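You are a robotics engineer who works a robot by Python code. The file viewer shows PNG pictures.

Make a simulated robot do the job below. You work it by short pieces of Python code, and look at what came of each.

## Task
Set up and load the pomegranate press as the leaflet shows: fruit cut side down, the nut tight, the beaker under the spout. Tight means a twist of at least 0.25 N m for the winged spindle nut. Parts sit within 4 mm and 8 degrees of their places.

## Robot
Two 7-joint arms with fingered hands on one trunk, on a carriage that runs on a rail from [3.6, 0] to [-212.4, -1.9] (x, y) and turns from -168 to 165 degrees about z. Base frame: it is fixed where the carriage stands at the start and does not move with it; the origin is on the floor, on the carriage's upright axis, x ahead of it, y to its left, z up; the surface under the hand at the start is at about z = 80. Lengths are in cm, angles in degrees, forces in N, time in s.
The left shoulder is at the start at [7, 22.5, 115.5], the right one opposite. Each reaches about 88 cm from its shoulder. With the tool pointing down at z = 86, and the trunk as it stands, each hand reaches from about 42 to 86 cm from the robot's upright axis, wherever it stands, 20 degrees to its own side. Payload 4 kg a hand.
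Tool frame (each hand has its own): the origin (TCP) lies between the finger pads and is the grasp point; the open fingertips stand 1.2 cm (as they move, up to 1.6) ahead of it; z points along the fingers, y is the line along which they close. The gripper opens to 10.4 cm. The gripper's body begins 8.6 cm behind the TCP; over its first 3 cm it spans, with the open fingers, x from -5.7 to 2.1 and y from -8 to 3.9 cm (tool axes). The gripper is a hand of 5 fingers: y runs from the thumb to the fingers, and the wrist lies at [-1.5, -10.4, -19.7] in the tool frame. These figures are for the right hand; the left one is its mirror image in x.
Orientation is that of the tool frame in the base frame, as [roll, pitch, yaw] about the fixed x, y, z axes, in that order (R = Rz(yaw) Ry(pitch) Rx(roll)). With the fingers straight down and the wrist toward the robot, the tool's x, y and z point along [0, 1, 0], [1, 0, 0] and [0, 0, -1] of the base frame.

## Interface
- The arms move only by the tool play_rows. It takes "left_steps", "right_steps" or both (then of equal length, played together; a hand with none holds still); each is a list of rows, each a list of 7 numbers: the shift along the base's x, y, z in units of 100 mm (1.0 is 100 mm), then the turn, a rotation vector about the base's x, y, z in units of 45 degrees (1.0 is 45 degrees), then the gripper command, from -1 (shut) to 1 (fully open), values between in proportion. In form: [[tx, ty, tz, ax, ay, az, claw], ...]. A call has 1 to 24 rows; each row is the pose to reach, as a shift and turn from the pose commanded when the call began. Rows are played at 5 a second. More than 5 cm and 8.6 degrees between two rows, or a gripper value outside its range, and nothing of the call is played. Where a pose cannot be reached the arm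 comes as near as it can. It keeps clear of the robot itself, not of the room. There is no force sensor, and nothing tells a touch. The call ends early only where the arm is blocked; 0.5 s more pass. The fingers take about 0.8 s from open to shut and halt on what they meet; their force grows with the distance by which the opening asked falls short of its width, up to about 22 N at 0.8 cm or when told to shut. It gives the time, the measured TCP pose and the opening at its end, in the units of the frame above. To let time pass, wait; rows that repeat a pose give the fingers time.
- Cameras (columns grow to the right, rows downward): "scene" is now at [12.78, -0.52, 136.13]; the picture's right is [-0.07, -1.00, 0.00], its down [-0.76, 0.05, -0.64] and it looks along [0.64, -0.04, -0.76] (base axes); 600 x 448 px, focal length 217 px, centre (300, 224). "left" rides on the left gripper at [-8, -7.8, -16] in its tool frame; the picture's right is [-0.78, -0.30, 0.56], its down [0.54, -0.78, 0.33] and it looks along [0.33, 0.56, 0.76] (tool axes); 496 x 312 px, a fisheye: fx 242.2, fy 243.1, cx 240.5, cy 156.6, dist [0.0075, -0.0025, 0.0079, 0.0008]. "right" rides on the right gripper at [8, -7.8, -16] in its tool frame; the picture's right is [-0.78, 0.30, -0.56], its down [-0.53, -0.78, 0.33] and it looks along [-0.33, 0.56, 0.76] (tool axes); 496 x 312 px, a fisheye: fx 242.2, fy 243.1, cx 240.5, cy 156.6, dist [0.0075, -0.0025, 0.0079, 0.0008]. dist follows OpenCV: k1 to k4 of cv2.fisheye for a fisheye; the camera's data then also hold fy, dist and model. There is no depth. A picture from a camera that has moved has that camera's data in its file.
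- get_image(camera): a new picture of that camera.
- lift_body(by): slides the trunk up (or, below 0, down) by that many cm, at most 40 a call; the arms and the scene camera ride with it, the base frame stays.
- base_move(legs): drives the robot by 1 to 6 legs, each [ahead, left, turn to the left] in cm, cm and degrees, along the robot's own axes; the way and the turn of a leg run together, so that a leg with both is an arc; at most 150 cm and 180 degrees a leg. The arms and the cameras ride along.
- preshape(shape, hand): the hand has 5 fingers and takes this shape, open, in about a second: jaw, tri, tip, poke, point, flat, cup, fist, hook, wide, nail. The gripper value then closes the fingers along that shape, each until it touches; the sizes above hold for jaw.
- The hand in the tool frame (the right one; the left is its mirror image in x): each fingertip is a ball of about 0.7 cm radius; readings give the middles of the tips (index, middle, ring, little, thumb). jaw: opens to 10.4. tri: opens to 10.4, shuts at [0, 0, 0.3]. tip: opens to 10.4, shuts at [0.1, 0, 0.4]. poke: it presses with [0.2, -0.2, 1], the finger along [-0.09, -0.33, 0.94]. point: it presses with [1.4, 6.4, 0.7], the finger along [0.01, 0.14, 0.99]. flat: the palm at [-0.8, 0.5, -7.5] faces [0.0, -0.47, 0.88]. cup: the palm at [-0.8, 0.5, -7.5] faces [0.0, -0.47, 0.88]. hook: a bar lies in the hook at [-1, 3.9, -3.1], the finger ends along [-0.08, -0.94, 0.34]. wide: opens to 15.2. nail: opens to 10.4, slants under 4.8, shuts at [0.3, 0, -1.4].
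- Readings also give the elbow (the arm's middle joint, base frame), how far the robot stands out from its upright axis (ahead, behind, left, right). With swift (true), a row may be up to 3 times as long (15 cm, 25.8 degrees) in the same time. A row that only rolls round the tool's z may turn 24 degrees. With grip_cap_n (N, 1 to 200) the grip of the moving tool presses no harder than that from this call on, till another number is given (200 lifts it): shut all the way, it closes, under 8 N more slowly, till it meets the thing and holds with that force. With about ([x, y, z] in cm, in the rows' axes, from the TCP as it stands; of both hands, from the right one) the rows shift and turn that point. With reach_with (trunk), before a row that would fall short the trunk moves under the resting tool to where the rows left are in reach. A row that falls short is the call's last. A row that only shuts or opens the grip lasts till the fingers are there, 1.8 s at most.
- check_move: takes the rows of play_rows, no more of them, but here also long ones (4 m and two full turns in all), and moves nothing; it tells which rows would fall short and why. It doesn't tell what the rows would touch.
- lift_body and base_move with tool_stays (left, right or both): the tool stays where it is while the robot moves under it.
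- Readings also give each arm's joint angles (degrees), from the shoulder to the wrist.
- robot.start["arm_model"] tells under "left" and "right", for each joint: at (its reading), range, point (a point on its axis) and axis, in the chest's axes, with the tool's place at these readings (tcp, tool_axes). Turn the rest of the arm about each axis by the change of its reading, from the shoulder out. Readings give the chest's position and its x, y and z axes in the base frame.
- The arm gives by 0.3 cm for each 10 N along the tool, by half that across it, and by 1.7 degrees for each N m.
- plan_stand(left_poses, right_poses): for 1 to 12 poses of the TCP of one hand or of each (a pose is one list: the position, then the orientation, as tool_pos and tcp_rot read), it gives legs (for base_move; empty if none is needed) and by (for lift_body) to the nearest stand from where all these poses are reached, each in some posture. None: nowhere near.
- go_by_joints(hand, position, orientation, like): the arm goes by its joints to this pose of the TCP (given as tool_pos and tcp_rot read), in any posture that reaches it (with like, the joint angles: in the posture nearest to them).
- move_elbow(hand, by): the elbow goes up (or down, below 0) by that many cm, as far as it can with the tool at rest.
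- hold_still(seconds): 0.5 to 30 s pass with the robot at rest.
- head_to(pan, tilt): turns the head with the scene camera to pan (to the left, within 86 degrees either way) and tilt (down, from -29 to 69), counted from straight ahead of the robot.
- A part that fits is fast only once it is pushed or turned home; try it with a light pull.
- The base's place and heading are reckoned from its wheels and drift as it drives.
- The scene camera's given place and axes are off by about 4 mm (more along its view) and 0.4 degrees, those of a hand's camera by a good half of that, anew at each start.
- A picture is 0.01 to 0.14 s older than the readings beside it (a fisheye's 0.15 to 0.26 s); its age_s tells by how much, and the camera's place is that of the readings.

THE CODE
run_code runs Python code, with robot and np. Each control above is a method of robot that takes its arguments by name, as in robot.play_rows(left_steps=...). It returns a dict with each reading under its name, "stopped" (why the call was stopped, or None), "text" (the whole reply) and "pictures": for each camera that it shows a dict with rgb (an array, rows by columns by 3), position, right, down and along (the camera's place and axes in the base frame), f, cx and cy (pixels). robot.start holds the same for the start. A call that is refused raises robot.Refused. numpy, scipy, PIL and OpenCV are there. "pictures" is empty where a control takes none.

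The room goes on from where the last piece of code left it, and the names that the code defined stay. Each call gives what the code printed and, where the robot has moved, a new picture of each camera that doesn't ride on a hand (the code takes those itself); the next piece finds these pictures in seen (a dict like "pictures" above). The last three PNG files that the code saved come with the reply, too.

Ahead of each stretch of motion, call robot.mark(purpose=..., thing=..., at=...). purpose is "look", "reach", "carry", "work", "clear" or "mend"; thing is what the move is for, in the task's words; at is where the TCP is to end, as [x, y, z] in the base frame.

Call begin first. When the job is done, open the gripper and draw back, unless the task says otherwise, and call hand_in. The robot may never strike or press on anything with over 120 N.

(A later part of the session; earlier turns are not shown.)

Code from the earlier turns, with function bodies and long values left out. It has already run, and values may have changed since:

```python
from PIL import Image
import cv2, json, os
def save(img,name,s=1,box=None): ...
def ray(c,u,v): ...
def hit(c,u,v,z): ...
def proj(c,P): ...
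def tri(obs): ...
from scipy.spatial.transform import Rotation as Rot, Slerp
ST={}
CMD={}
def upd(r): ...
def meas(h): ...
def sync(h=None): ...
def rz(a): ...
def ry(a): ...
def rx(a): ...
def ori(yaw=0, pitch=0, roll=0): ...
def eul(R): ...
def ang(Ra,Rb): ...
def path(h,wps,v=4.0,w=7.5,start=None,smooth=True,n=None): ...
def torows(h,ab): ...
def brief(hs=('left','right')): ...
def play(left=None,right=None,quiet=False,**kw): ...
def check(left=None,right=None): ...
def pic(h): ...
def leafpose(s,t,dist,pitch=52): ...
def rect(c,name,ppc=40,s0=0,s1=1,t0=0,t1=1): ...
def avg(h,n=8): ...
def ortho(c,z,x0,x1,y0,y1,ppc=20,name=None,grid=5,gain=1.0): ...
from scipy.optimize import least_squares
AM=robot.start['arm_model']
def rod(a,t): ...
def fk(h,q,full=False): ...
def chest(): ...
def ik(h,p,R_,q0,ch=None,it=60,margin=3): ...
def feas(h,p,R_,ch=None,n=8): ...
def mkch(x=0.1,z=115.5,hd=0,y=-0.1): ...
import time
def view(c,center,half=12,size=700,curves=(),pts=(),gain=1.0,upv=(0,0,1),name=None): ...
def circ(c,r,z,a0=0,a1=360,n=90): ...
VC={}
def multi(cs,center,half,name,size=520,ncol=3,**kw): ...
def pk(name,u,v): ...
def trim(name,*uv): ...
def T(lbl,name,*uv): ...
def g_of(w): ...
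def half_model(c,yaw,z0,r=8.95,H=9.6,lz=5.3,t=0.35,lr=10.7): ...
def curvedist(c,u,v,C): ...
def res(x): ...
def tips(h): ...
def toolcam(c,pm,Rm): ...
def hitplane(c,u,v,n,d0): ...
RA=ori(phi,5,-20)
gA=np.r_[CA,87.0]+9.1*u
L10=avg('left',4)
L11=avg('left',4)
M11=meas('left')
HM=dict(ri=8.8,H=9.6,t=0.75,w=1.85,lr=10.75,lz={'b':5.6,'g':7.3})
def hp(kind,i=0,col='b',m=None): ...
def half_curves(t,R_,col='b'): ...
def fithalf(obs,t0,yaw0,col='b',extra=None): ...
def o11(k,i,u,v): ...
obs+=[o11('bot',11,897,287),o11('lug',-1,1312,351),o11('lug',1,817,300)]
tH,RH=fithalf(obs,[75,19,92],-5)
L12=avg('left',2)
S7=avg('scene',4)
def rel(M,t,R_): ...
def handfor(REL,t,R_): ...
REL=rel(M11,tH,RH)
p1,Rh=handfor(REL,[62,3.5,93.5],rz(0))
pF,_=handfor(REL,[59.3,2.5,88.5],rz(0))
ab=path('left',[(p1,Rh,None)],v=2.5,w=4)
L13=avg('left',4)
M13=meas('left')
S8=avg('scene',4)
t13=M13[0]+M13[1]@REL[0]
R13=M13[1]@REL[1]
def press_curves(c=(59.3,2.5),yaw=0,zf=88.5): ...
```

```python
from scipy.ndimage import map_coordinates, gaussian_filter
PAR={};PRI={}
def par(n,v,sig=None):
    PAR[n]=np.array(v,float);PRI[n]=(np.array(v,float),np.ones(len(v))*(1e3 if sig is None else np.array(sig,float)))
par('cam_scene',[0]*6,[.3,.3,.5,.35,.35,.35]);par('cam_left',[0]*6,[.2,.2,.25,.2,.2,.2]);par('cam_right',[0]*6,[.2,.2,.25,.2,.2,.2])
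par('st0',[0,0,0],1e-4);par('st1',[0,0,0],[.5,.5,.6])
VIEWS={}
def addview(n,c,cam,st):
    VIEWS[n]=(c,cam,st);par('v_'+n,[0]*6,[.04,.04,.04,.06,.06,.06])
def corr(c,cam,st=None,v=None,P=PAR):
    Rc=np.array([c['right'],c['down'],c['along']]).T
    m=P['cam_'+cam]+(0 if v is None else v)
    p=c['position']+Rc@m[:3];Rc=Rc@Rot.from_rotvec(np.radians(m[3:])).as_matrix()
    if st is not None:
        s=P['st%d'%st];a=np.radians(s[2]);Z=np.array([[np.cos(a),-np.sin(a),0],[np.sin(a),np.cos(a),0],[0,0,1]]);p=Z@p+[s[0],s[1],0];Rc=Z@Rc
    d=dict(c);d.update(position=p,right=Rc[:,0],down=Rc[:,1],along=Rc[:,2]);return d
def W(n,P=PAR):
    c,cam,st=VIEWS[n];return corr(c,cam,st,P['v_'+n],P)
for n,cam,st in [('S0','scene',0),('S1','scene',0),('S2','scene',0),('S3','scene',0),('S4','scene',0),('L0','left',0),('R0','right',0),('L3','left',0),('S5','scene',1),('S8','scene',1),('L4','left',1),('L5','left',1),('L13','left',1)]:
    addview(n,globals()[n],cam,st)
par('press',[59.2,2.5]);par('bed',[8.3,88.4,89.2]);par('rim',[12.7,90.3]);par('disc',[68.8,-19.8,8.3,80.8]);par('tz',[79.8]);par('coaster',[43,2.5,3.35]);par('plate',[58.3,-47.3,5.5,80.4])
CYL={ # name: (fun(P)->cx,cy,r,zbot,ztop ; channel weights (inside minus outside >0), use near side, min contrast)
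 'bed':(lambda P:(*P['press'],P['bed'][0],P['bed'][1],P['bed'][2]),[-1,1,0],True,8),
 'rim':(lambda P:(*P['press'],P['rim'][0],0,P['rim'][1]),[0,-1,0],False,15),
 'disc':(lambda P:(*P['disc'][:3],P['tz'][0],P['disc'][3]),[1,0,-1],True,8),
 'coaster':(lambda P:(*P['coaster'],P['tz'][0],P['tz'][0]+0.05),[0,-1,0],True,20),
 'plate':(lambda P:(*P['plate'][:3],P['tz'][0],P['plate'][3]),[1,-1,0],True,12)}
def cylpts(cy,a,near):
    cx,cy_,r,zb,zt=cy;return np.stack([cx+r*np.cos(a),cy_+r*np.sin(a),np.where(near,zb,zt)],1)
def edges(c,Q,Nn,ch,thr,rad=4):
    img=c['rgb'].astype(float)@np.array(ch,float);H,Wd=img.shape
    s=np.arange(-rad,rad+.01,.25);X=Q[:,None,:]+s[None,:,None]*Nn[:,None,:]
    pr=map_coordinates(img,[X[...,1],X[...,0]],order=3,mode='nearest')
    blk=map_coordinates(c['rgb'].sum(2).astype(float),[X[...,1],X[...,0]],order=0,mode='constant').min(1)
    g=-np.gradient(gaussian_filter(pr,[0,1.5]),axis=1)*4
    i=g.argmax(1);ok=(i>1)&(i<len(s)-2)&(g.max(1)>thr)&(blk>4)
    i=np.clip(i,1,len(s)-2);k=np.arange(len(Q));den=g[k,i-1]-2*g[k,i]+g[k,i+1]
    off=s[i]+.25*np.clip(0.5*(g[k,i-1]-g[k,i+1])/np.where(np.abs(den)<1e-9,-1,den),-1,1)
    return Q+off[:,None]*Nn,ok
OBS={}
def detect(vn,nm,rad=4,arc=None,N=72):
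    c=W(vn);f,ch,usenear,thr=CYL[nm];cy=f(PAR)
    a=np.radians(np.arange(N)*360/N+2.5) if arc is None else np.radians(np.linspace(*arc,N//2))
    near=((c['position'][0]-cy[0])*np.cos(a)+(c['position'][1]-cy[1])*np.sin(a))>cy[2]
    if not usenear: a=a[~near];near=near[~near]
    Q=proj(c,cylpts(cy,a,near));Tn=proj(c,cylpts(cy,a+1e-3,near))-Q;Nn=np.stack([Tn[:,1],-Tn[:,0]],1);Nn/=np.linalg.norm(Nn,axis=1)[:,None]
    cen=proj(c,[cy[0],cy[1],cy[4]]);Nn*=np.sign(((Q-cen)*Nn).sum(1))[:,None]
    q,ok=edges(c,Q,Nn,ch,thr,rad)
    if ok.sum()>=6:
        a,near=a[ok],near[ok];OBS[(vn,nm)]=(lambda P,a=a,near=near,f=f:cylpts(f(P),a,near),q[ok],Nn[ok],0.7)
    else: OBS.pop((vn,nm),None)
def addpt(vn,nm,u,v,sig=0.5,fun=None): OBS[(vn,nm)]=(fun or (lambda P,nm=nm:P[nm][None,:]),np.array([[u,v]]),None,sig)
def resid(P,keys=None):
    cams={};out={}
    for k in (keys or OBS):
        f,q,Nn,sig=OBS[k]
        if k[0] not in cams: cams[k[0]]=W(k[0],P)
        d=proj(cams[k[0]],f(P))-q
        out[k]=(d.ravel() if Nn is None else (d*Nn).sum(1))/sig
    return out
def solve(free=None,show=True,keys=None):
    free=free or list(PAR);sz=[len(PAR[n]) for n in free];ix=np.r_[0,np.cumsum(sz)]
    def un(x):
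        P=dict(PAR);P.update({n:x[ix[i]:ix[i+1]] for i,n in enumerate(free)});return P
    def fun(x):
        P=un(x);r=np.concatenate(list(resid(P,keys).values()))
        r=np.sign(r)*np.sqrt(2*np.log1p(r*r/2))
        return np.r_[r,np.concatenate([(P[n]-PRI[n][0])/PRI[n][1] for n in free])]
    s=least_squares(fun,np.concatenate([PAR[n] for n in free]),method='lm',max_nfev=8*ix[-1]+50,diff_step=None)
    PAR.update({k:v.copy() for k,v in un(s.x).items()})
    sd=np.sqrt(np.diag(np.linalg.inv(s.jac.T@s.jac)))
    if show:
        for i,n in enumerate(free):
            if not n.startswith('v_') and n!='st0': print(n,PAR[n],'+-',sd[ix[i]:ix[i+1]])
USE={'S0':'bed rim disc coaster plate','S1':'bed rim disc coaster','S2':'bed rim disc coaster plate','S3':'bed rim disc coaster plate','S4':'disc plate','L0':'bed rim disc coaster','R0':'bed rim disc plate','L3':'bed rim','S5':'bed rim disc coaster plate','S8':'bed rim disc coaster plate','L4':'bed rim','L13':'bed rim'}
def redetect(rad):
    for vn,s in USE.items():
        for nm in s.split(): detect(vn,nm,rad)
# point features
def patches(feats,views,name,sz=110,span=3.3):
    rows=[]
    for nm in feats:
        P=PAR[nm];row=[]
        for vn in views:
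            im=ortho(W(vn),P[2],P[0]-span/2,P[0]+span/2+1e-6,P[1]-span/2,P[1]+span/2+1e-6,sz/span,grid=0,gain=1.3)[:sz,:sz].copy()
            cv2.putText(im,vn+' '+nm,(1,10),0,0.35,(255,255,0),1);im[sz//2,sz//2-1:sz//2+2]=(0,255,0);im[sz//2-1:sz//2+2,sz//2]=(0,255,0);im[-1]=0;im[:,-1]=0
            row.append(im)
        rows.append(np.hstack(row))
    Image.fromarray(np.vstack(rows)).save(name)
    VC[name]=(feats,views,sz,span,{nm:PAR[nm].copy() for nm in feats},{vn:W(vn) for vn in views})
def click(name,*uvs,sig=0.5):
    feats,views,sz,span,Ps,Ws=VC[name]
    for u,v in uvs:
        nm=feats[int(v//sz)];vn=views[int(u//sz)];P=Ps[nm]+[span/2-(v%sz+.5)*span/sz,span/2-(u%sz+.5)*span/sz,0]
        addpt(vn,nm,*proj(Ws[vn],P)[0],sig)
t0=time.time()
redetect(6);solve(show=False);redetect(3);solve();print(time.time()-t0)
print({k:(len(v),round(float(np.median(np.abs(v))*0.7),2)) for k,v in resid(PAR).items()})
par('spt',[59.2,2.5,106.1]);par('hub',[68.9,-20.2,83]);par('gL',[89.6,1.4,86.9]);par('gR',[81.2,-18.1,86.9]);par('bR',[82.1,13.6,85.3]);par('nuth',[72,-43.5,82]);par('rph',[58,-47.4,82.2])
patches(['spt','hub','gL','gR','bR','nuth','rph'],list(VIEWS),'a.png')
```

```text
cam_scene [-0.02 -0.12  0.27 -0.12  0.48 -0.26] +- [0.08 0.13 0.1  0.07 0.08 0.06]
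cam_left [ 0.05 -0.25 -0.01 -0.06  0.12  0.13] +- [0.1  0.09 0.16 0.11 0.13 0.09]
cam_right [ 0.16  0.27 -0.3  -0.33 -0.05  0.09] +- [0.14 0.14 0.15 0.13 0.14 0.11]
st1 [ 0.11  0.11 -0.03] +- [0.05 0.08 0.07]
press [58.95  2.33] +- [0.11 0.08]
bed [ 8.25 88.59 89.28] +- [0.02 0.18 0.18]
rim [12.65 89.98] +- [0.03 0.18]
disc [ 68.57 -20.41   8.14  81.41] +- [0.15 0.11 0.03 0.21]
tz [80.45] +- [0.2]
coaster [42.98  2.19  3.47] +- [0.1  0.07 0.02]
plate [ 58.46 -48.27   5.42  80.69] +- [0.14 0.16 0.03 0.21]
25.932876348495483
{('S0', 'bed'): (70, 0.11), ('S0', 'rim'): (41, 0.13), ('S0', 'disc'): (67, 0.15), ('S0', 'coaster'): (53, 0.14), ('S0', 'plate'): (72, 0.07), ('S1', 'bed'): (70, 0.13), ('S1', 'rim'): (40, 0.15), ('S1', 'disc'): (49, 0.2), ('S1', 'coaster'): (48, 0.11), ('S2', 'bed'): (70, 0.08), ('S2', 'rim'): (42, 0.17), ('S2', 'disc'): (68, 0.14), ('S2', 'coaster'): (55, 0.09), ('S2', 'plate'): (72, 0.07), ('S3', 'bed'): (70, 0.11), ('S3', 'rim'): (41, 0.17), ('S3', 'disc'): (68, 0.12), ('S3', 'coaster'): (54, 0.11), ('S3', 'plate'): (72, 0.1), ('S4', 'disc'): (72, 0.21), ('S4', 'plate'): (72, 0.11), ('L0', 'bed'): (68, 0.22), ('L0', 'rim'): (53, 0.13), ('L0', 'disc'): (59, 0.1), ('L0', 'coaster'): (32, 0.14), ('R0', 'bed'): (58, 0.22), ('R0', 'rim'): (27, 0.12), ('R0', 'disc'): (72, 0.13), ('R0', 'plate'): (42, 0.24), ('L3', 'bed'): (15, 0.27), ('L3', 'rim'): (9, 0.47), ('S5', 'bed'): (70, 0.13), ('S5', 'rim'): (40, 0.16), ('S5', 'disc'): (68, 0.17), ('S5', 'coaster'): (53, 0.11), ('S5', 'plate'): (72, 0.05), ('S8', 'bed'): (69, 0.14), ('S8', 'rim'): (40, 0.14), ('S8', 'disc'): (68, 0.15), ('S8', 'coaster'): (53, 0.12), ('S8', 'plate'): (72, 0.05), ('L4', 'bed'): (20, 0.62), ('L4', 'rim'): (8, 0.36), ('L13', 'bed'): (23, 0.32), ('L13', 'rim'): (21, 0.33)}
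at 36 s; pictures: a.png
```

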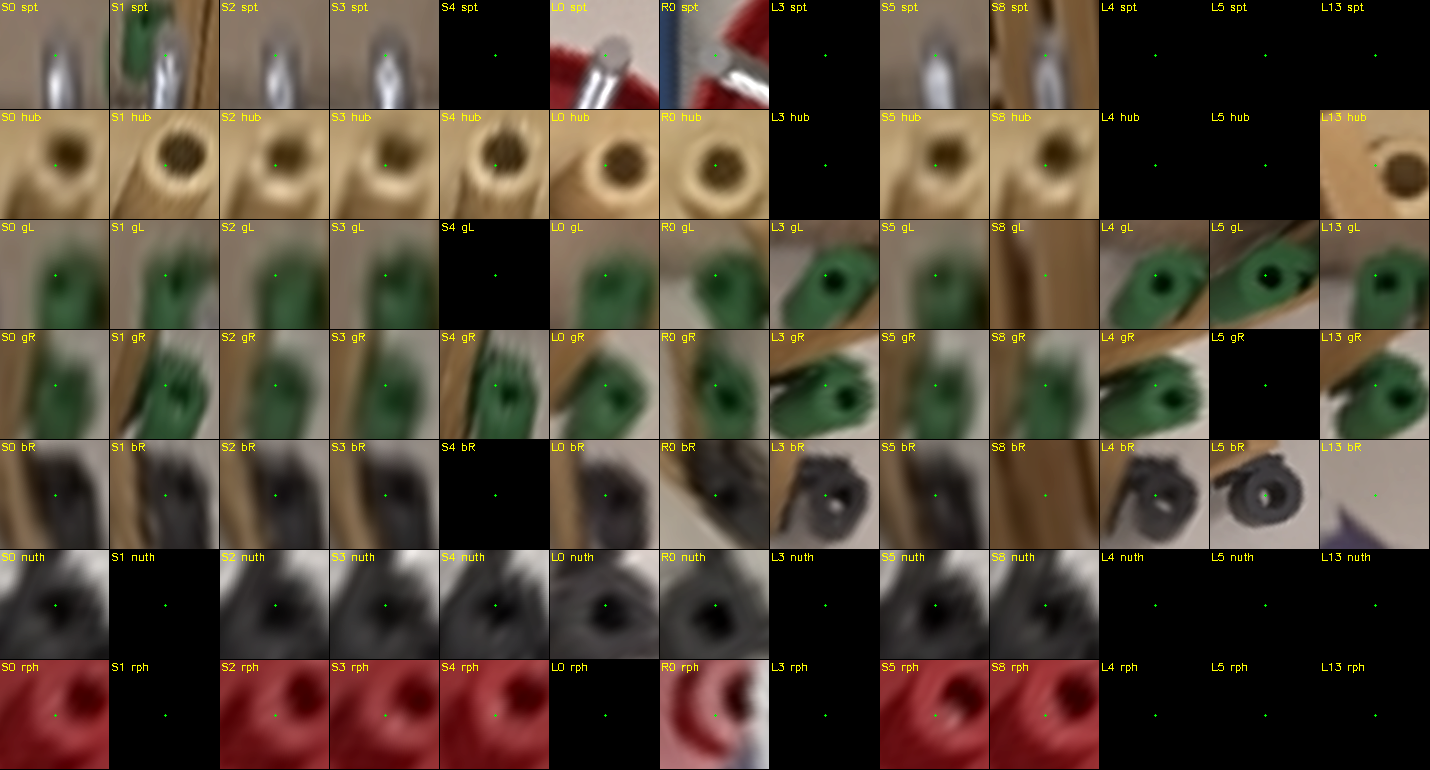

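```python
click('a.png',(612,54),(711,55),(69,155),(181,156),(287,156),(398,155),(503,155),(623,165),(721,168),(948,156),(1058,155),(1405,175),(832,282),(1162,284),(1269,276),(1386,282),(846,398),(1174,398),(1402,398),(619,399),(838,497),(1165,497),(1270,494),(608,614),(713,618),sig=0.35)
click('a.png',(62,48),(281,48),(388,48),(938,47),(178,279),(724,280),(508,394),(182,393),(617,498),(724,497),(57,611),(283,612),(497,608),(942,612),(87,699),(304,702),(412,702),(525,700),(961,699),(1072,699),sig=0.7)
solve(show=False);redetect(2.5);solve()
print({k:v*OBS[k][3] for k,v in resid(PAR).items() if len(v)==2 and np.abs(v).max()>1.5})
def cur(c,cam): # corrected camera, in the present odometry frame
    return corr(c,cam)
def to_now(P,st):
    s=PAR['st%d'%st];P=np.array(P,float);return rz(-s[2])@(P-[s[0],s[1],0])
multi([cur(L13,'left'),cur(S8,'scene')],[63,3,97],14,'a.png',size=760,ncol=2,gain=1.2)
```

```text
cam_scene [-0.03 -0.14  0.29 -0.12  0.49 -0.26] +- [0.07 0.12 0.1  0.07 0.07 0.06]
cam_left [ 0.08 -0.26  0.05  0.02  0.03  0.12] +- [0.09 0.08 0.14 0.1  0.11 0.08]
cam_right [ 0.16  0.29 -0.26 -0.28  0.02  0.11] +- [0.13 0.13 0.14 0.12 0.13 0.11]
st1 [ 0.12  0.08 -0.03] +- [0.05 0.08 0.06]
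press [59.05  2.32] +- [0.1  0.07]
bed [ 8.27 88.51 89.2 ] +- [0.02 0.16 0.16]
rim [12.67 89.9 ] +- [0.03 0.16]
disc [ 68.71 -20.46   8.16  81.29] +- [0.13 0.1  0.03 0.18]
tz [80.33] +- [0.18]
coaster [43.08  2.2   3.49] +- [0.09 0.07 0.02]
plate [ 58.58 -48.38   5.43  80.57] +- [0.13 0.15 0.03 0.19]
spt [ 59.11   2.34 106.32] +- [0.11 0.08 0.16]
hub [ 68.64 -20.43  83.54] +- [0.13 0.11 0.19]
gL [89.65  1.06 86.69] +- [0.13 0.11 0.19]
gR [ 80.87 -18.59  86.96] +- [0.14 0.13 0.18]
bR [82.22 13.26 85.09] +- [0.13 0.1  0.23]
nuth [ 71.68 -43.5   82.11] +- [0.2  0.21 0.27]
rph [ 58.71 -48.53  81.9 ] +- [1.2  1.19 1.42]
{('L13', 'hub'): array([-0.75, -0.01]), ('L13', 'gR'): array([-0.9 , -0.12])}
at 36 s; pictures: a.png
```

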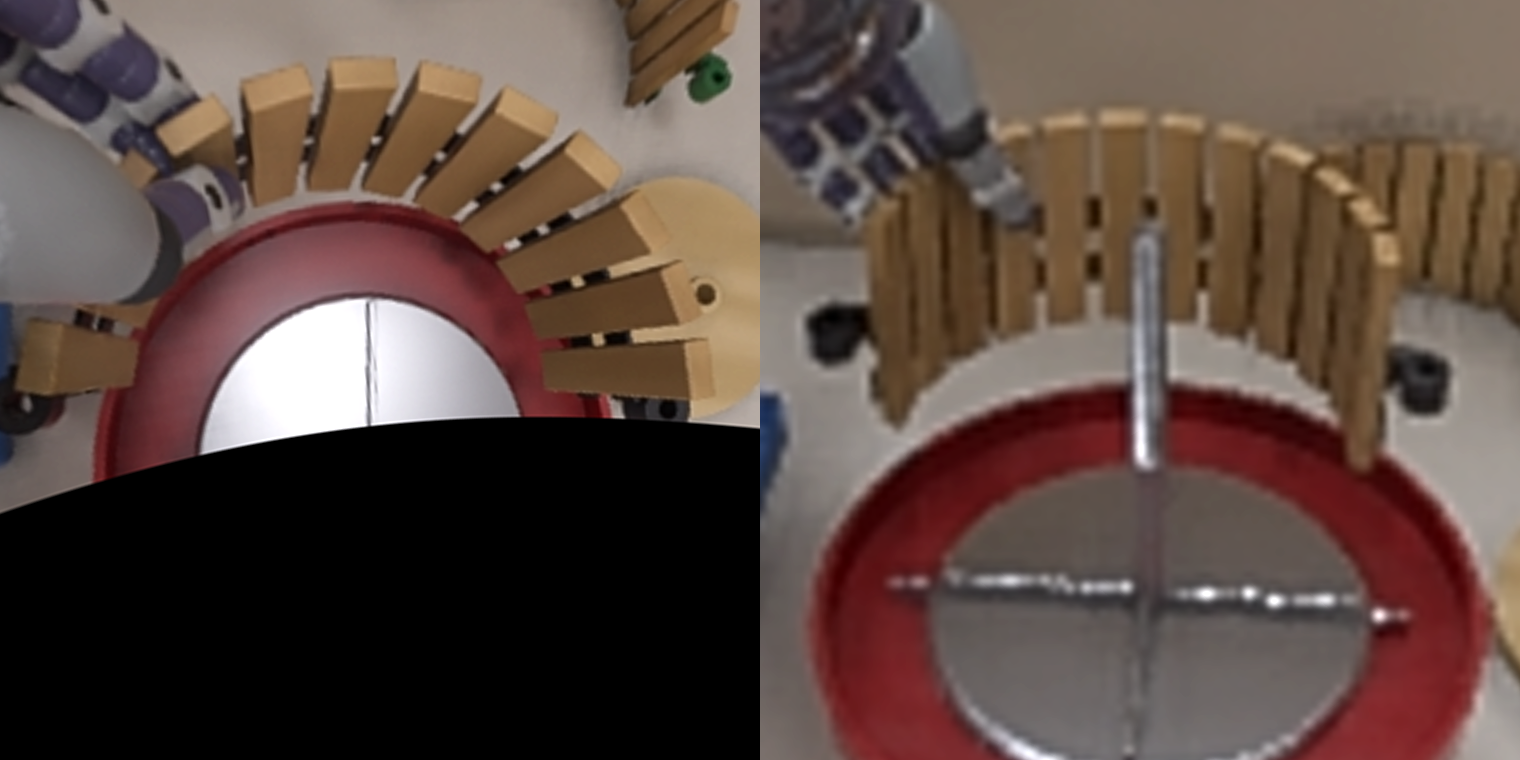

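```python
def ob(name,k,i,u,v):
    c,a,b=pk(name,u,v);return (c,k,i,a,b)
obs=[ob('a.png','top',i,*x) for i,x in enumerate([(692,370),(675,294),(636,226),(586,170),(521,122),(447,94),(363,86),(276,100),(198,139)])]
obs+=[ob('a.png','bot',i,*x) for i,x in enumerate([(544,370),(531,322),(506,276),(471,237),(430,208),(384,192),(331,189),(276,200)])]
obs+=[ob('a.png','top',11,57,360),ob('a.png','bot',11,137,362),ob('a.png','lug',-1,668,408),ob('a.png','lug',1,22,402)]
obs+=[ob('a.png','topc',i,*x) for i,x in enumerate([(1383,246),(1367,211),(1334,181),(1290,155),(1238,134),(1181,122),(1122,117),(1065,122),(1011,133)])]
obs+=[ob('a.png','bot',i+3,*x) for i,x in enumerate([(1275,355),(1229,335),(1177,322),(1123,320),(1068,324),(1017,334)])]+[ob('a.png','lug',-1,1421,366),ob('a.png','lug',1,838,318)]
def res(x):
    m=dict(HM,ri=x[6],H=x[7],lr=x[8],lz={'b':x[9]},t=0.8)
    R_=Rot.from_rotvec(x[3:6]).as_matrix()
    return np.concatenate([proj(c,R_@hp(k,i,'b',m)+x[:3])[0]-[u,v] for c,k,i,u,v in obs])
s=least_squares(res,[62,3.5,93.5,0,0,0,8.8,9.6,10.75,5.6],loss='soft_l1');print(s.x,np.degrees(s.x[3:6]),np.sqrt(np.mean(s.fun**2)));print(np.sqrt(np.diag(np.linalg.inv(s.jac.T@s.jac)))*0.5)
print(np.linalg.norm(PAR['gL']-PAR['gR'])/2)
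HM.update(ri=s.x[6],H=s.x[7],lr=s.x[8],t=0.8);HM['lz']['b']=s.x[9]
tH=s.x[:3];RH=Rot.from_rotvec(s.x[3:6]).as_matrix()
PC=to_now([*PAR['press'],PAR['bed'][1]],1);print(PC)
# press yaw from rib ends
print(hit(*pk('a.png',886,583),89.1),hit(*pk('a.png',1412,617),89.1))
```

```text
[62.35  3.58 93.68  0.01 -0.01 -0.01  8.61  9.52 10.67  5.69] [ 0.34 -0.57 -0.69] 0.6371164229402376
[0.02 0.02 0.09 0.   0.   0.   0.03 0.07 0.07 0.14]
10.761355786589423
[58.94  2.27 88.51]
[59.43 12.48 89.1 ] [59.58 -7.63 89.1 ]
at 36 s; pictures: none, as the robot has not moved
```

```python
REL=rel(M13,tH,RH)
dE=CMD['left'][0]-M13[0]
pa,Rh=handfor(REL,PC+[0.9,0,2.6],rz(0));pb,_=handfor(REL,PC+[0.6,0,0.25],rz(0))
ab=path('left',[(pa,Rh,None,1.5),(pb,Rh,None,0.9)])
play(left=ab)
L14=avg('left',4);M14=meas('left');S9=avg('scene',4)
def press_curves(c=None,yaw=0):
    c=PC if c is None else c;zf=c[2]
    c=np.array(c[:2]);u=rz(yaw)[:2,0];v=rz(yaw)[:2,1]
    return [circ(c,8.27,zf+0.7),circ(c,12.67,zf+1.4),circ(c,0.55,zf+17.8,n=16),np.array([[*(c+v*10),zf+.6],[*(c-v*10),zf+.6]])]
def held(h,REL):
    M=meas(h);return M[0]+M[1]@REL[0],M[1]@REL[1]
t,R_=held('left',REL);print(t-PC,eul(R_))
multi([cur(L14,'left'),cur(S9,'scene')],[62,2.3,93],14,'a.png',size=760,ncol=2,gain=1.2,curves=half_curves(t,R_)+press_curves())
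```

```text
TEXT: ["left joints allow a turn about the tool's z of: [360.0, -80.0]"]
left t 37.4 pos [66.57  8.33 96.11] err [0.04 0.17 0.18] rot err 0.1 w 0.06 J [52.6, 93.7, -59.0, 124.4, 47.9, -65.0, 118.2] elb [38.6, 41.94, 116.83]
[0.64 0.17 0.44] [-0.1  -0.02 -0.08]
at 37 s; pictures: scene, a.png
```

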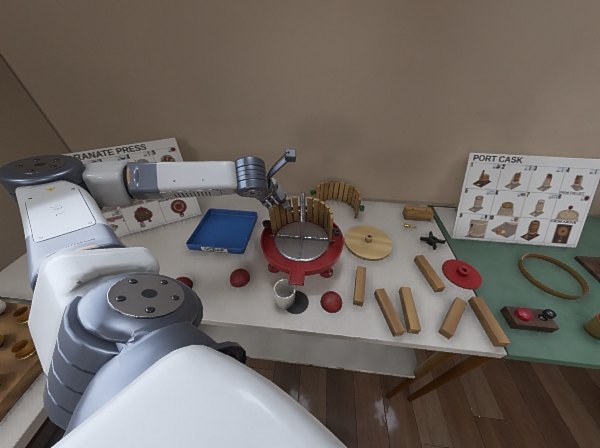

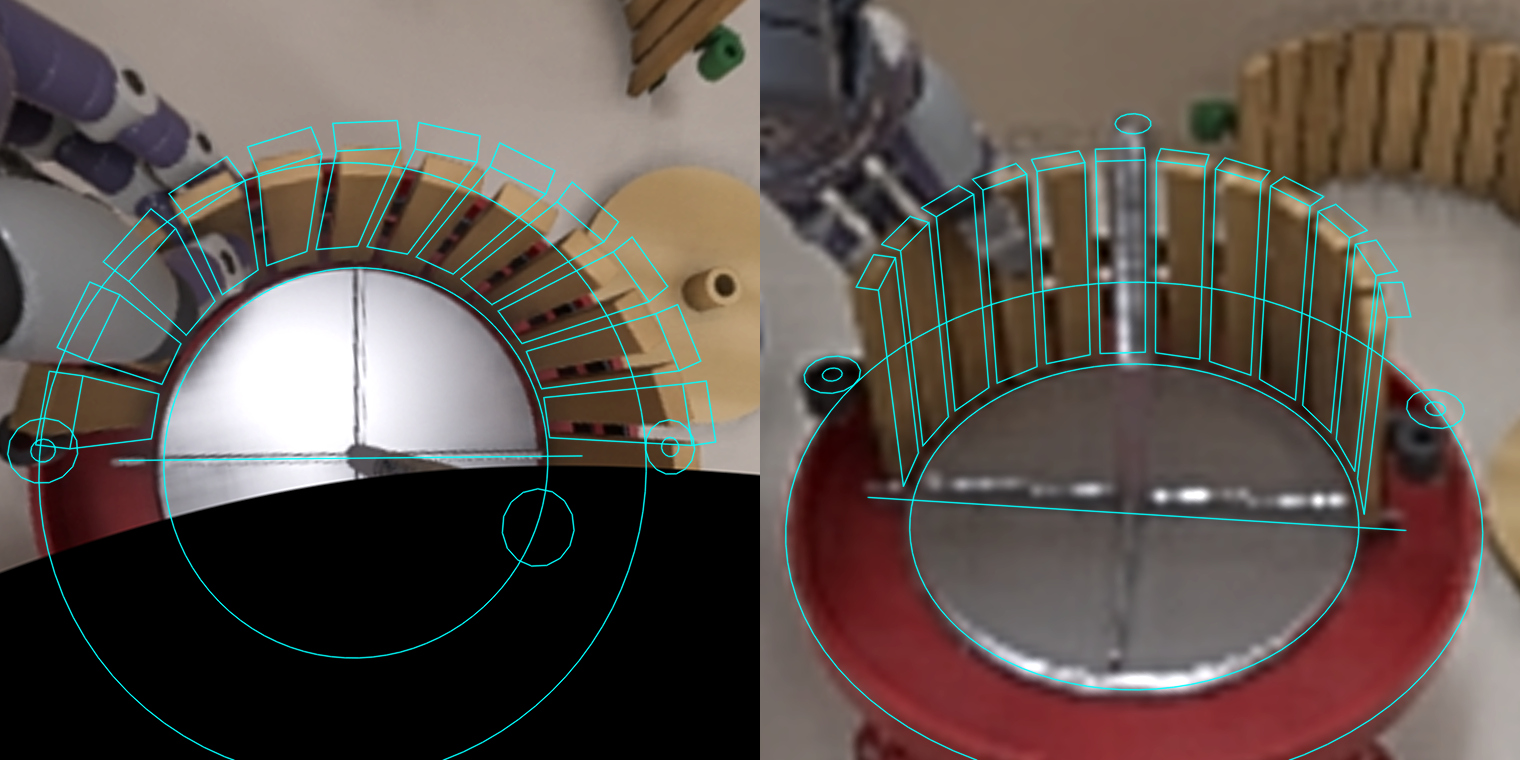

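```python
multi([cur(L14,'left'),cur(S9,'scene')],[62,2.3,93],14,'a.png',size=760,ncol=2,gain=1.4)
print(ST['left_fingertips'])
```

```text
[[-0.79, 0.73, 0.39], [1.12, 0.72, 0.43], [2.79, 0.34, 0.04], [4.28, 0.32, -1.25], [0.01, -1.09, 0.33]]
at 37 s; pictures: a.png
```

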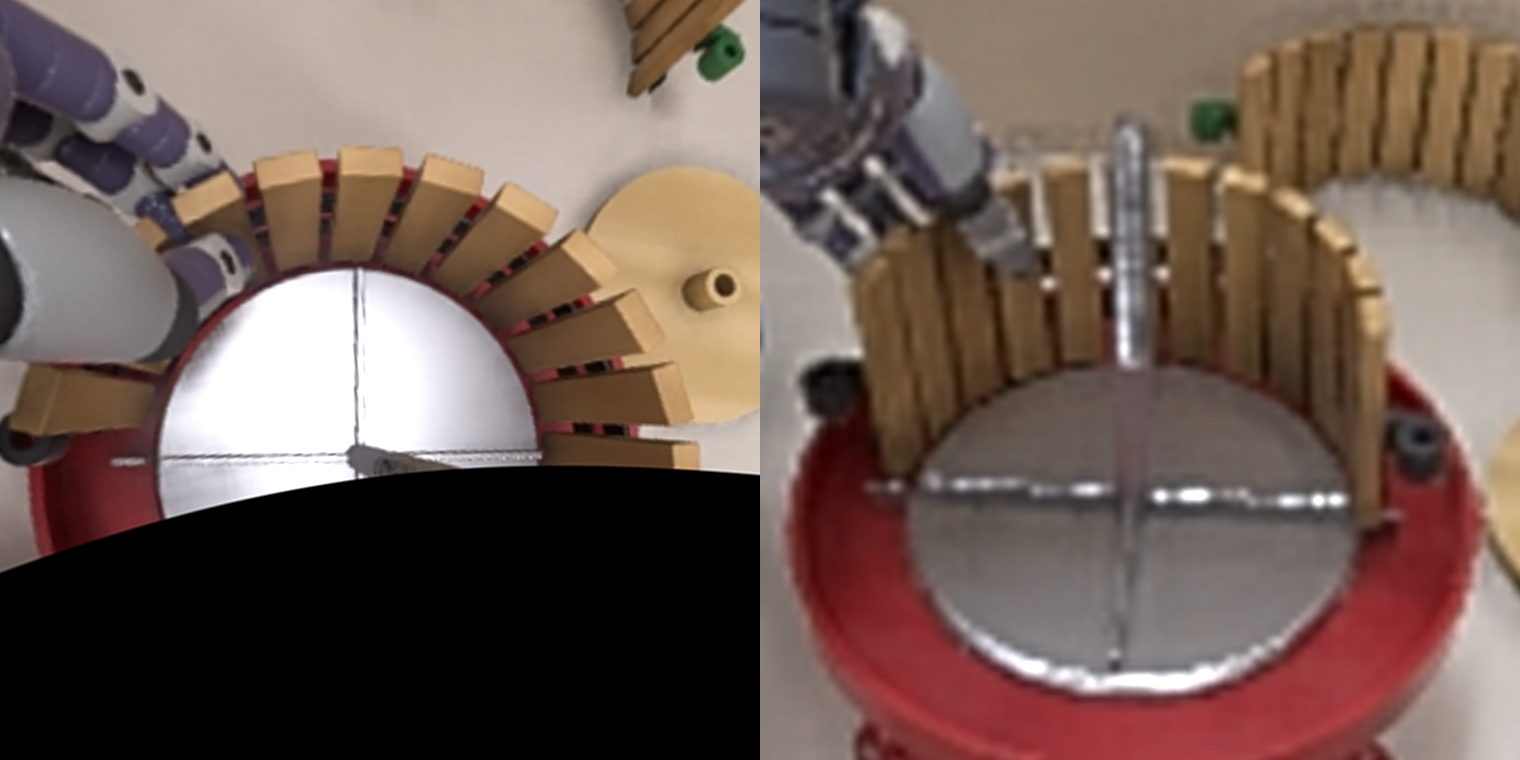

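```python
obs=[ob('a.png','top',i+1,*x) for i,x in enumerate([(661,396),(630,323),(579,261),(516,211),(446,184),(368,176),(289,183),(213,215)])]
obs+=[ob('a.png','bot',i+1,*x) for i,x in enumerate([(538,402),(519,358),(491,318),(446,285),(401,267),(350,262),(297,267)])]
obs+=[ob('a.png','top',11,51,402),ob('a.png','bot',11,153,408),ob('a.png','lug',1,25,437)]
obs+=[ob('a.png','topc',i,*x) for i,x in enumerate([(1372,313),(1362,276),(1337,237),(1295,204),(1245,179),(1189,167)])]+[ob('a.png','topc',7,1068,165),ob('a.png','lug',-1,1420,435),ob('a.png','lug',1,830,378)]
tH,RH=fithalf(obs,PC,0)
print(tH-PC)
def ends(t,R_):
    for s in(-1,1): print('end',R_@[0.22,s*9,0]+t-PC,'lug',R_@[0,s*HM['lr'],HM['lz']['b']]+t-PC)
    print('mid',R_@[8.6,0,0]+t-PC)
ends(tH,RH)
```

```text
t [58.91  2.77 88.94] rpy [-3.6  -0.93 -6.23] rms 0.7564748772222354
[-0.02  0.5   0.43]
end [-0.79 -8.45  1.  ] lug [-1.24 -9.72  6.78]
end [ 1.18  9.41 -0.13] lug [ 1.09 11.45  5.44]
mid [ 8.52 -0.43  0.57]
at 37 s; pictures: none, as the robot has not moved
```

```python
REL=rel(M14,tH,RH)
pa,Rh1=handfor(REL,PC+[0.7,0,0.45],rz(1.0)@rx(-2));pb,Rh=handfor(REL,PC+[0.55,0,0.0],rz(1.0))
print(pa-M14[0],pb-M14[0])
ab=path('left',[(pa,Rh1,None),(pb,Rh,None)],v=0.4,w=2)
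play(left=ab)
L15=avg('left',4);M15=meas('left');S9=avg('scene',4)
t,R_=held('left',REL);print(t-PC,eul(R_),ST['left_fingertips'])
multi([cur(L15,'left'),cur(S9,'scene')],[62,2.3,93],14,'a.png',size=760,ncol=2,gain=1.4)
```

```text
[0.08 0.22 0.08] [-0.06 -0.04 -0.16]
TEXT: ["left joints allow a turn about the tool's z of: [360.0, -70.0]"]
left t 38.6 pos [66.4   8.29 95.92] err [-0.11 -0.   -0.03] rot err 0.5 w 0.05 J [53.5, 88.6, -57.3, 124.8, 45.7, -78.6, 123.0] elb [40.38, 40.46, 115.09]
[ 0.46 -0.08  0.02] [-0.36  0.08  1.26] [[-0.92, 0.7, 0.41], [1.18, 0.71, 0.35], [2.73, 0.35, 0.06], [4.28, 0.32, -1.25], [0.01, -1.09, 0.33]]
at 39 s; pictures: scene, a.png
```

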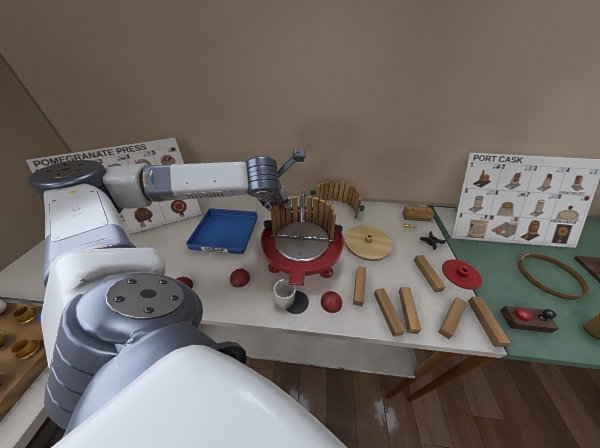

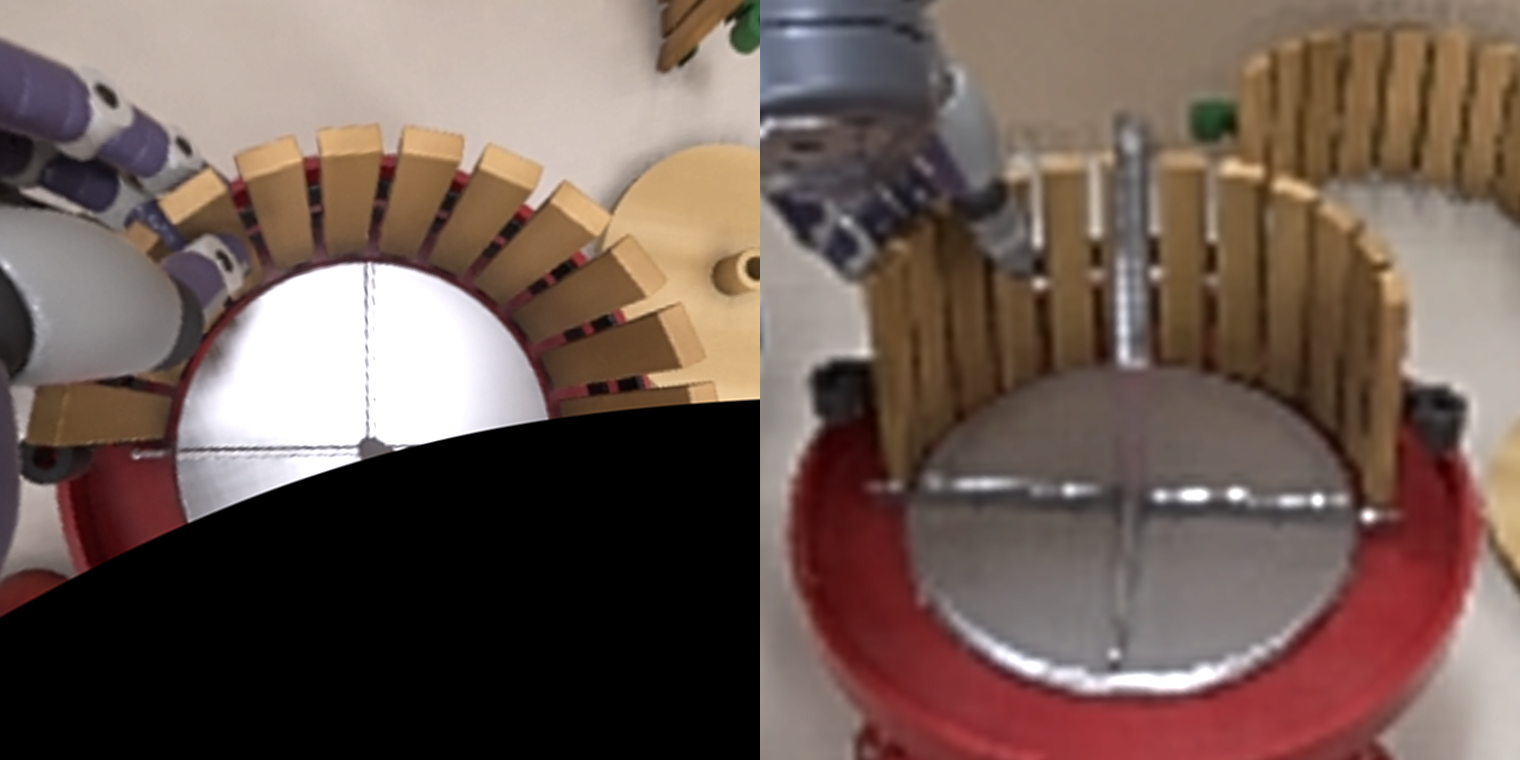

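```python
pc,Rh=handfor(REL,PC+[0.0,0.05,-0.05],rz(0.0))
ab=path('left',[(pc,Rh,None)],v=0.25,w=2)
play(left=ab)
L16=avg('left',4);M16=meas('left');S9=avg('scene',4)
t,R_=held('left',REL);print(t-PC,eul(R_),ST['left_fingertips'])
multi([cur(L16,'left'),cur(S9,'scene')],[62,2.3,93],14,'a.png',size=760,ncol=2,gain=1.4)
```

```text
TEXT: ["left joints allow a turn about the tool's z of: [360.0, -70.0]"]
left t 39.3 pos [66.12  8.27 96.11] err [0.06 0.05 0.21] rot err 0.6 w 0.05 J [53.3, 89.3, -57.4, 125.6, 45.5, -77.5, 122.9] elb [40.18, 40.76, 115.14]
[0.14 0.01 0.15] [-0.39 -0.38  0.34] [[-0.53, 0.78, 0.4], [1.16, 0.79, 0.51], [2.86, 0.51, 0.07], [4.28, 0.32, -1.25], [0.02, -1.0, 0.27]]
at 39 s; pictures: scene, a.png
```

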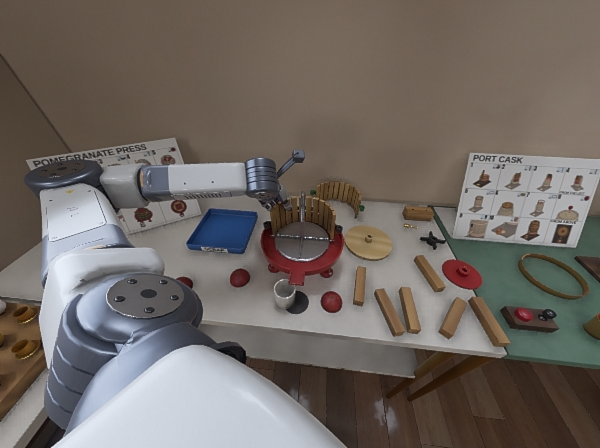

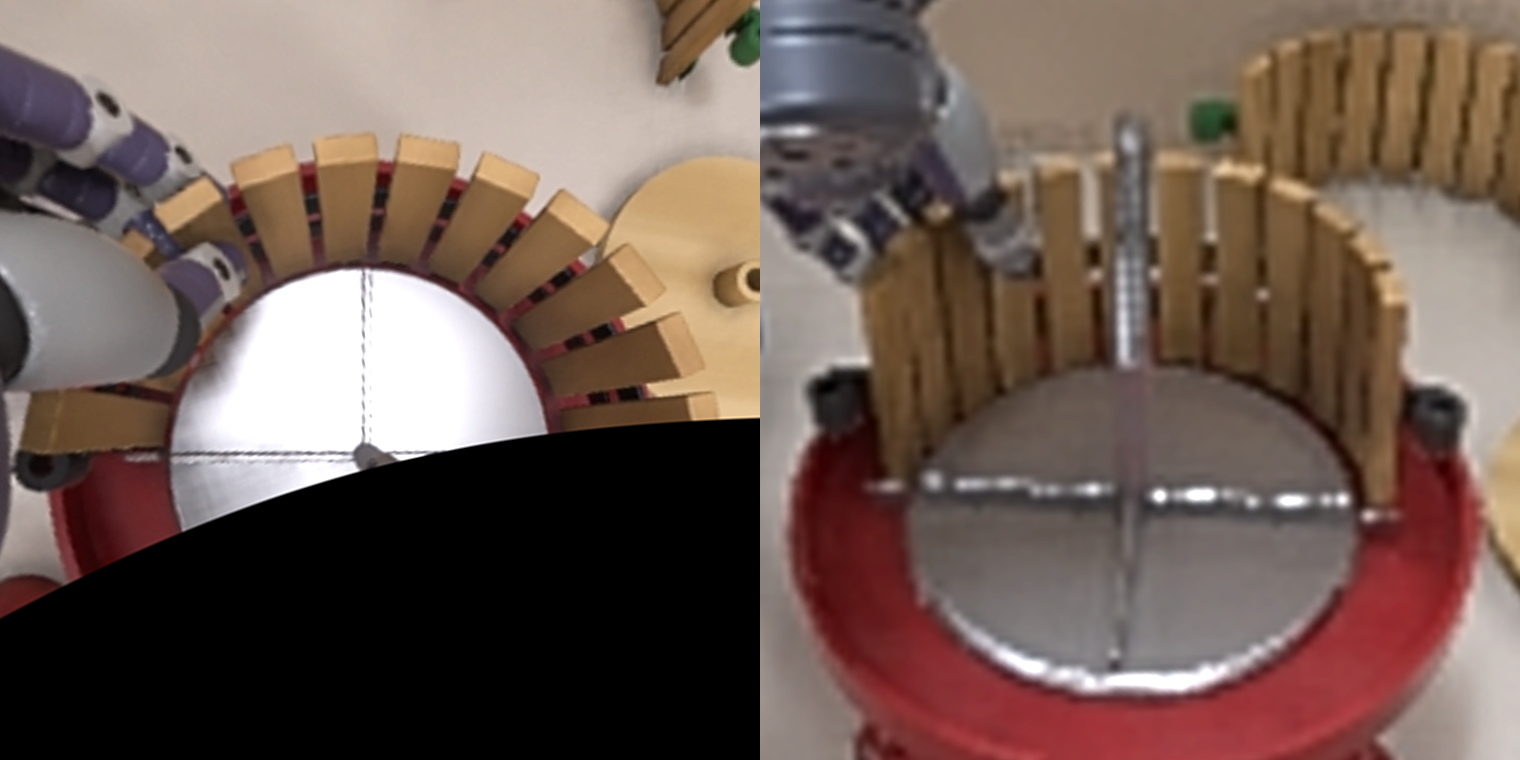

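```python
p0,Rh=CMD['left']
p1=p0+[0,0.12,-0.03]
play(left=[(p1,Rh,-1)],quiet=True)
robot.mark(purpose='clear',thing='basket half with black lugs',at=[62,22,110])
play(left=[(p1,Rh,g_of(2.8))],quiet=True)
ab=path('left',[(p1+[0,0.3,5],Rh,None,2),(np.array([62,22,110.]),ori(10,5,-10),None)])
play(left=ab)
L17=avg('left',4);S10=avg('scene',4)
multi([cur(L17,'left'),cur(S10,'scene')],[62,2.3,93],14,'a.png',size=700,ncol=2,gain=1.3,curves=half_curves(PC,rz(0))+press_curves())
```

```text
TEXT: ["left joints allow a turn about the tool's z of: [360.0, -70.0]"]
TEXT: ["left joints allow a turn about the tool's z of: [360.0, -70.0]"]
TEXT: ["left joints allow a turn about the tool's z of: [140.0, -50.0]"]
left t 42.8 pos [ 62.01  21.81 110.04] err [ 0.01 -0.19  0.04] rot err 0.2 w 2.97 J [64.6, 117.6, -48.6, 124.0, 78.4, -68.6, 64.2] elb [26.53, 46.88, 122.56]
at 43 s; pictures: scene, a.png
```

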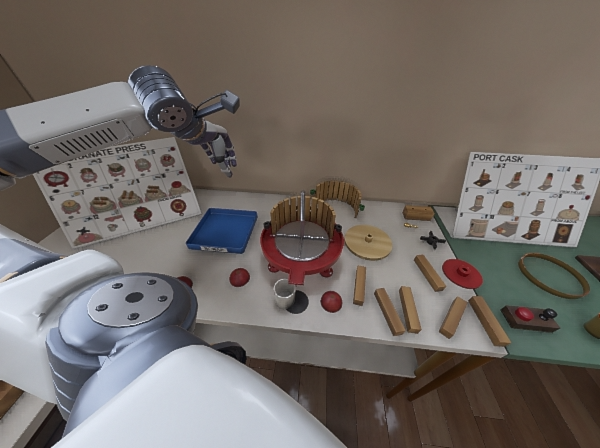

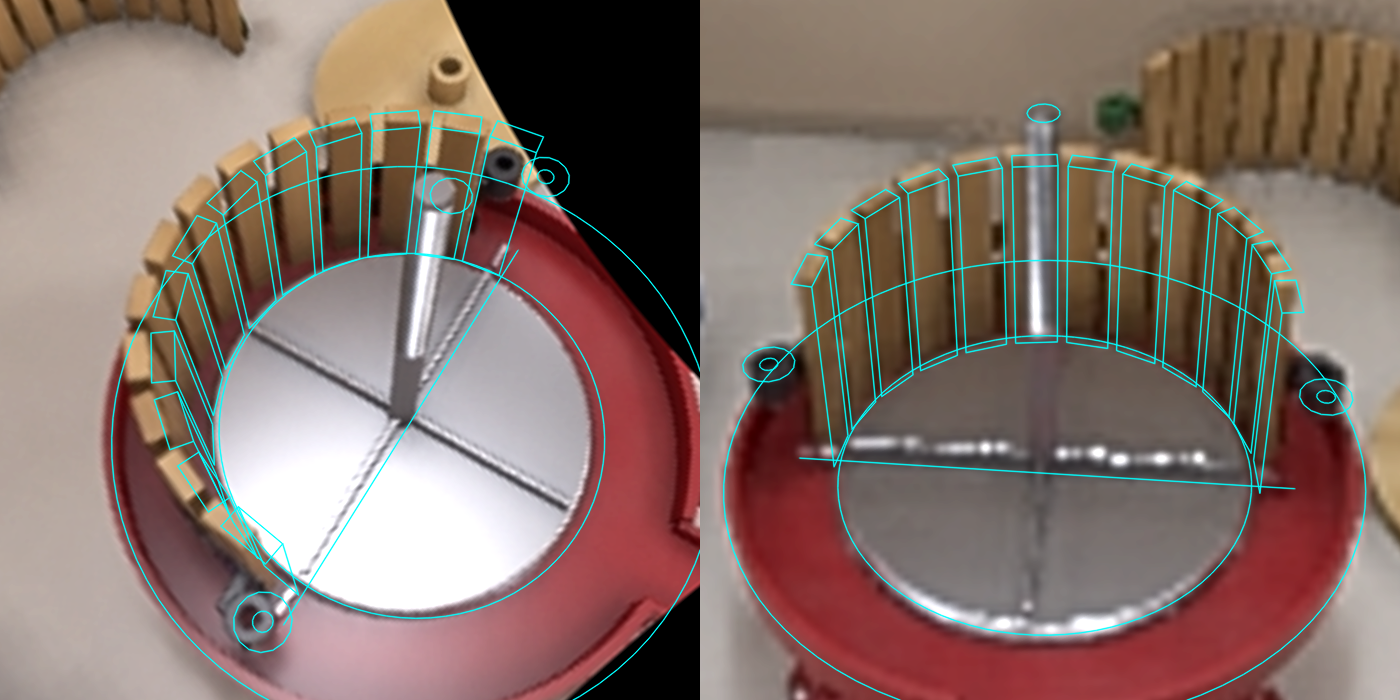

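```python
def ikpath(h,poses,q0,chs,verbose=False):
    """follow poses with null-space push away from joint limits"""
    rg=np.array(AM[h]['range']);mid=rg.mean(1);hw=(rg[:,1]-rg[:,0])/2
    q=np.array(q0,float);out=[];worst=0
    for (p,R_),ch in zip(poses,chs):
        for k in range(3):
            pp,RR,pts,axs=fk(h,q,True)
            J=np.vstack([np.cross(axs,pp-pts).T,20*axs.T]);nv=np.linalg.svd(J)[2][-1]
            g=-((q-mid)/hw)**7/hw*400
            q=q+np.clip(nv@g,-4,4)*nv
            q,e=ik(h,p,R_,q,ch,it=15)
        worst=max(worst,e);out.append(np.r_[q,e])
    return np.array(out)
CG=(PAR['gL']+PAR['gR'])/2;yG=np.degrees(np.arctan2(*(PAR['gL']-PAR['gR'])[[1,0]]))-90;print(CG,yG)
def gpose(c,yaw,z0,off=-30,pitch=7,roll=20):
    a=np.radians(yaw+off);return np.array([c[0]+9*np.cos(a),c[1]+9*np.sin(a),z0+7.2]),ori(yaw+off,pitch,roll)
for hd in(15,30,45):
  for zt in (115.5,132):
    poses=[gpose(CG,yG,80.2)]+[gpose(CG+(np.array([70,-18,0])-CG)*s,yG,80.2+14*s) for s in(.3,.6,1)]
    chs=[mkch(hd=hd)]*4
    for s in np.linspace(0,1,12)[1:]:
        poses.append(gpose(np.array([70,-18])+s*np.array([-14,15]),yG+s*(-180-yG),94,roll=20+8*s));chs.append(mkch(hd=hd,z=115.5+(zt-115.5)*min(1,2*s)))
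    poses.append(gpose(PC,-180,88.5,roll=28));chs.append(chs[-1])
    q0,_=ik('right',*poses[0],[70,60,-50,50,-107,60,-80],chs[0])
    o=ikpath('right',poses,q0,chs)
    print(hd,zt,'err',o[:,7].round(1));print(o[[0,3,7,11,15],:7].round(0))
```

```text
[85.26 -8.76 86.82] -24.075880409769468
15 115.5 err [0. 0. 0. 0. 0. 0. 0. 0. 0. 0. 0. 0. 0. 0. 0. 0.]
[[  78.   17.  -78.   22. -146.   57.  -84.]
 [  84.   59.  -77.   92. -140.   88.  -75.]
 [ 119.   37. -129.   96.  -92.  111.   -1.]
 [ 119.   15. -138.   78.  -37.  111.   50.]
 [ 101.    3. -132.   46.  -14.  106.   84.]]
15 132 err [0. 0. 0. 0. 0. 0. 0. 0. 0. 0. 0. 0. 0. 0. 0. 0.]
[[  78.   17.  -78.   22. -146.   57.  -84.]
 [  84.   59.  -77.   92. -140.   88.  -75.]
 [  97.   39. -117.   93. -107.  111.    5.]
 [  89.   21. -117.   72.  -62.  110.   58.]
 [  75.   -3. -113.   23.  -42.  108.   77.]]
30 115.5 err [0.  0.  0.  0.  0.  0.  0.  1.3 1.7 1.  0.  0.  0.  0.  0.  0. ]
[[  71.   50.  -75.   55. -147.   68.  -74.]
 [  76.   84.  -70.  103. -137.   87.  -73.]
 [ 134.   58. -144.  109.  -95.  112.    3.]
 [ 126.   40. -142.   94.  -41.  110.   59.]
 [ 108.   29. -133.   70.  -19.   95.   89.]]
30 132 err [0. 0. 0. 0. 0. 0. 0. 0. 0. 0. 0. 0. 0. 0. 0. 0.]
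[[  71.   50.  -75.   55. -147.   68.  -74.]
 [  76.   84.  -70.  103. -137.   87.  -73.]
 [ 104.   63. -126.  107. -108.  112.   10.]
 [  90.   45. -117.   88.  -63.  107.   65.]
 [  79.   29. -111.   57.  -41.   93.   87.]]
45 115.5 err [0. 0. 0. 0. 0. 0. 0. 0. 0. 0. 0. 0. 0. 0. 0. 0.]
[[  58.   76.  -69.   69. -142.   66.  -68.]
 [  60.  113.  -66.  110. -129.   75.  -66.]
 [   3.  116.  -18.  119.  -95.  110.    3.]
 [ -29.  129.    7.  107.  -40.  103.   57.]
 [ -53.  137.   19.   86.  -11.   86.   81.]]
45 132 err [0.  0.  0.  0.  0.  0.  0.  0.  0.  0.  0.  0.  0.  0.  0.  4.5]
[[  58.   76.  -69.   69. -142.   66.  -68.]
 [  60.  113.  -66.  110. -129.   75.  -66.]
 [ -12.   97.  -12.  116. -112.  112.   10.]
 [ -62.  123.   22.  101.  -53.   89.   59.]
 [ -63.  144.    6.   91.   -1.   62.   62.]]
at 43 s; pictures: none, as the robot has not moved
```

```python
addview('L17',L17,'left',1);addview('L14',L14,'left',1);addview('L16',L16,'left',1)
def clk(name,vn,nm,u,v,sig=0.4,fun=None):
    c,a,b=pk(name,u,v);addpt(vn,nm,a,b,sig,fun)
clk('a.png','L17','spt',434,191);clk('a.png','L17','hub',449,65)
detect('L17','bed',5);detect('L17','rim',5,arc=(40,150));detect('L14','bed',4);detect('L16','bed',4)
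OBS.pop(('L17','rim'),None)
solve(show=False)
for v in('L17','L14','L16'):detect(v,'bed',2.5)
solve(free=[k for k in PAR if k not in('rph',)])
print({k:(len(v),round(float(np.median(np.abs(v))*OBS[k][3]),2)) for k,v in resid(PAR).items() if k[0] in('L17','L14','L16','L13')})
print({k:v for k,v in PAR.items() if k.startswith('v_L')})
PC=to_now([*PAR['press'],PAR['bed'][1]],1);print(PC)
def re(o,cam,src): return (cur(src,cam),)+o[1:]
oL=[ob('a.png','topc',i,*x) for i,x in enumerate([(456,121),(401,114),(346,117),(292,130),(239,157),(196,197),(162,244),(141,301),(138,359),(150,422),(181,483),(228,535)])]+[ob('a.png','lug',-1,505,162),ob('a.png','lug',1,255,617)]
oS=[ob('a.png','lug',-1,1322,371),ob('a.png','lug',1,771,366),ob('a.png','topc',11,808,265),ob('a.png','topc',0,1277,263)]
tB,RB=fithalf([re(o,'left',L17) for o in oL]+[re(o,'scene',S10) for o in oS],PC,0,extra=lambda t,R_:np.r_[R_[:2,2]*200,(t[2]-PC[2])*3]);ends(tB,RB);print(tB-PC)
```

```text
cam_scene [-0.03 -0.05  0.34 -0.14  0.49 -0.25] +- [0.07 0.11 0.08 0.07 0.06 0.05]
cam_left [ 0.21 -0.17 -0.16 -0.14  0.11  0.22] +- [0.08 0.07 0.12 0.09 0.1  0.07]
cam_right [ 0.04  0.38 -0.24 -0.39 -0.11  0.1 ] +- [0.12 0.12 0.12 0.11 0.13 0.1 ]
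st1 [ 0.02  0.01 -0.  ] +- [0.04 0.07 0.06]
press [58.74  2.29] +- [0.08 0.05]
bed [ 8.22 88.63 89.33] +- [0.02 0.13 0.12]
rim [12.61 90.01] +- [0.03 0.12]
disc [ 68.29 -20.36   8.11  81.5 ] +- [0.12 0.07 0.03 0.15]
tz [80.56] +- [0.15]
coaster [42.81  2.17  3.47] +- [0.08 0.05 0.02]
plate [ 58.21 -48.1    5.4   80.8 ] +- [0.11 0.12 0.03 0.16]
spt [ 58.87   2.28 106.37] +- [0.09 0.06 0.12]
hub [ 68.24 -20.33  83.72] +- [0.12 0.08 0.15]
gL [89.22  0.97 86.74] +- [0.12 0.09 0.16]
gR [ 80.39 -18.5   87.11] +- [0.12 0.11 0.15]
bR [81.79 13.17 85.2 ] +- [0.11 0.08 0.2 ]
nuth [ 71.23 -43.24  82.31] +- [0.19 0.18 0.25]
{('L13', 'bed'): (21, 0.28), ('L13', 'rim'): (20, 0.16), ('L13', 'hub'): (2, 0.73), ('L13', 'gL'): (2, 0.1), ('L13', 'gR'): (2, 0.8), ('L17', 'spt'): (2, 0.41), ('L17', 'hub'): (2, 0.3), ('L17', 'bed'): (45, 0.26), ('L14', 'bed'): (25, 0.19), ('L16', 'bed'): (19, 0.29)}
{'v_L0': array([-0.01, -0.  ,  0.01, -0.01, -0.  , -0.02]), 'v_L3': array([ 0.01,  0.02,  0.  , -0.02,  0.  ,  0.02]), 'v_L4': array([-0.02, -0.03,  0.03,  0.03, -0.06, -0.03]), 'v_L5': array([ 0.03, -0.01, -0.01,  0.  ,  0.03, -0.01]), 'v_L13': array([-0.13, -0.03,  0.06,  0.06, -0.18,  0.06]), 'v_L17': array([ 0.01,  0.08, -0.06, -0.09,  0.1 ,  0.08]), 'v_L14': array([ 0.07, -0.03, -0.02,  0.02,  0.07, -0.05]), 'v_L16': array([ 0.05, -0.  , -0.01, -0.  ,  0.04, -0.03])}
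[58.72  2.29 88.63]
t [59.82  2.21 88.26] rpy [0.01 0.13 4.2 ] rms 0.9857836273227106
end [ 1.97 -9.04 -0.37] lug [  1.89 -10.72   5.32]
end [ 0.66  8.91 -0.36] lug [ 0.33 10.56  5.33]
mid [ 9.67  0.55 -0.39]
[ 1.1  -0.08 -0.37]
at 43 s; pictures: none, as the robot has not moved
```

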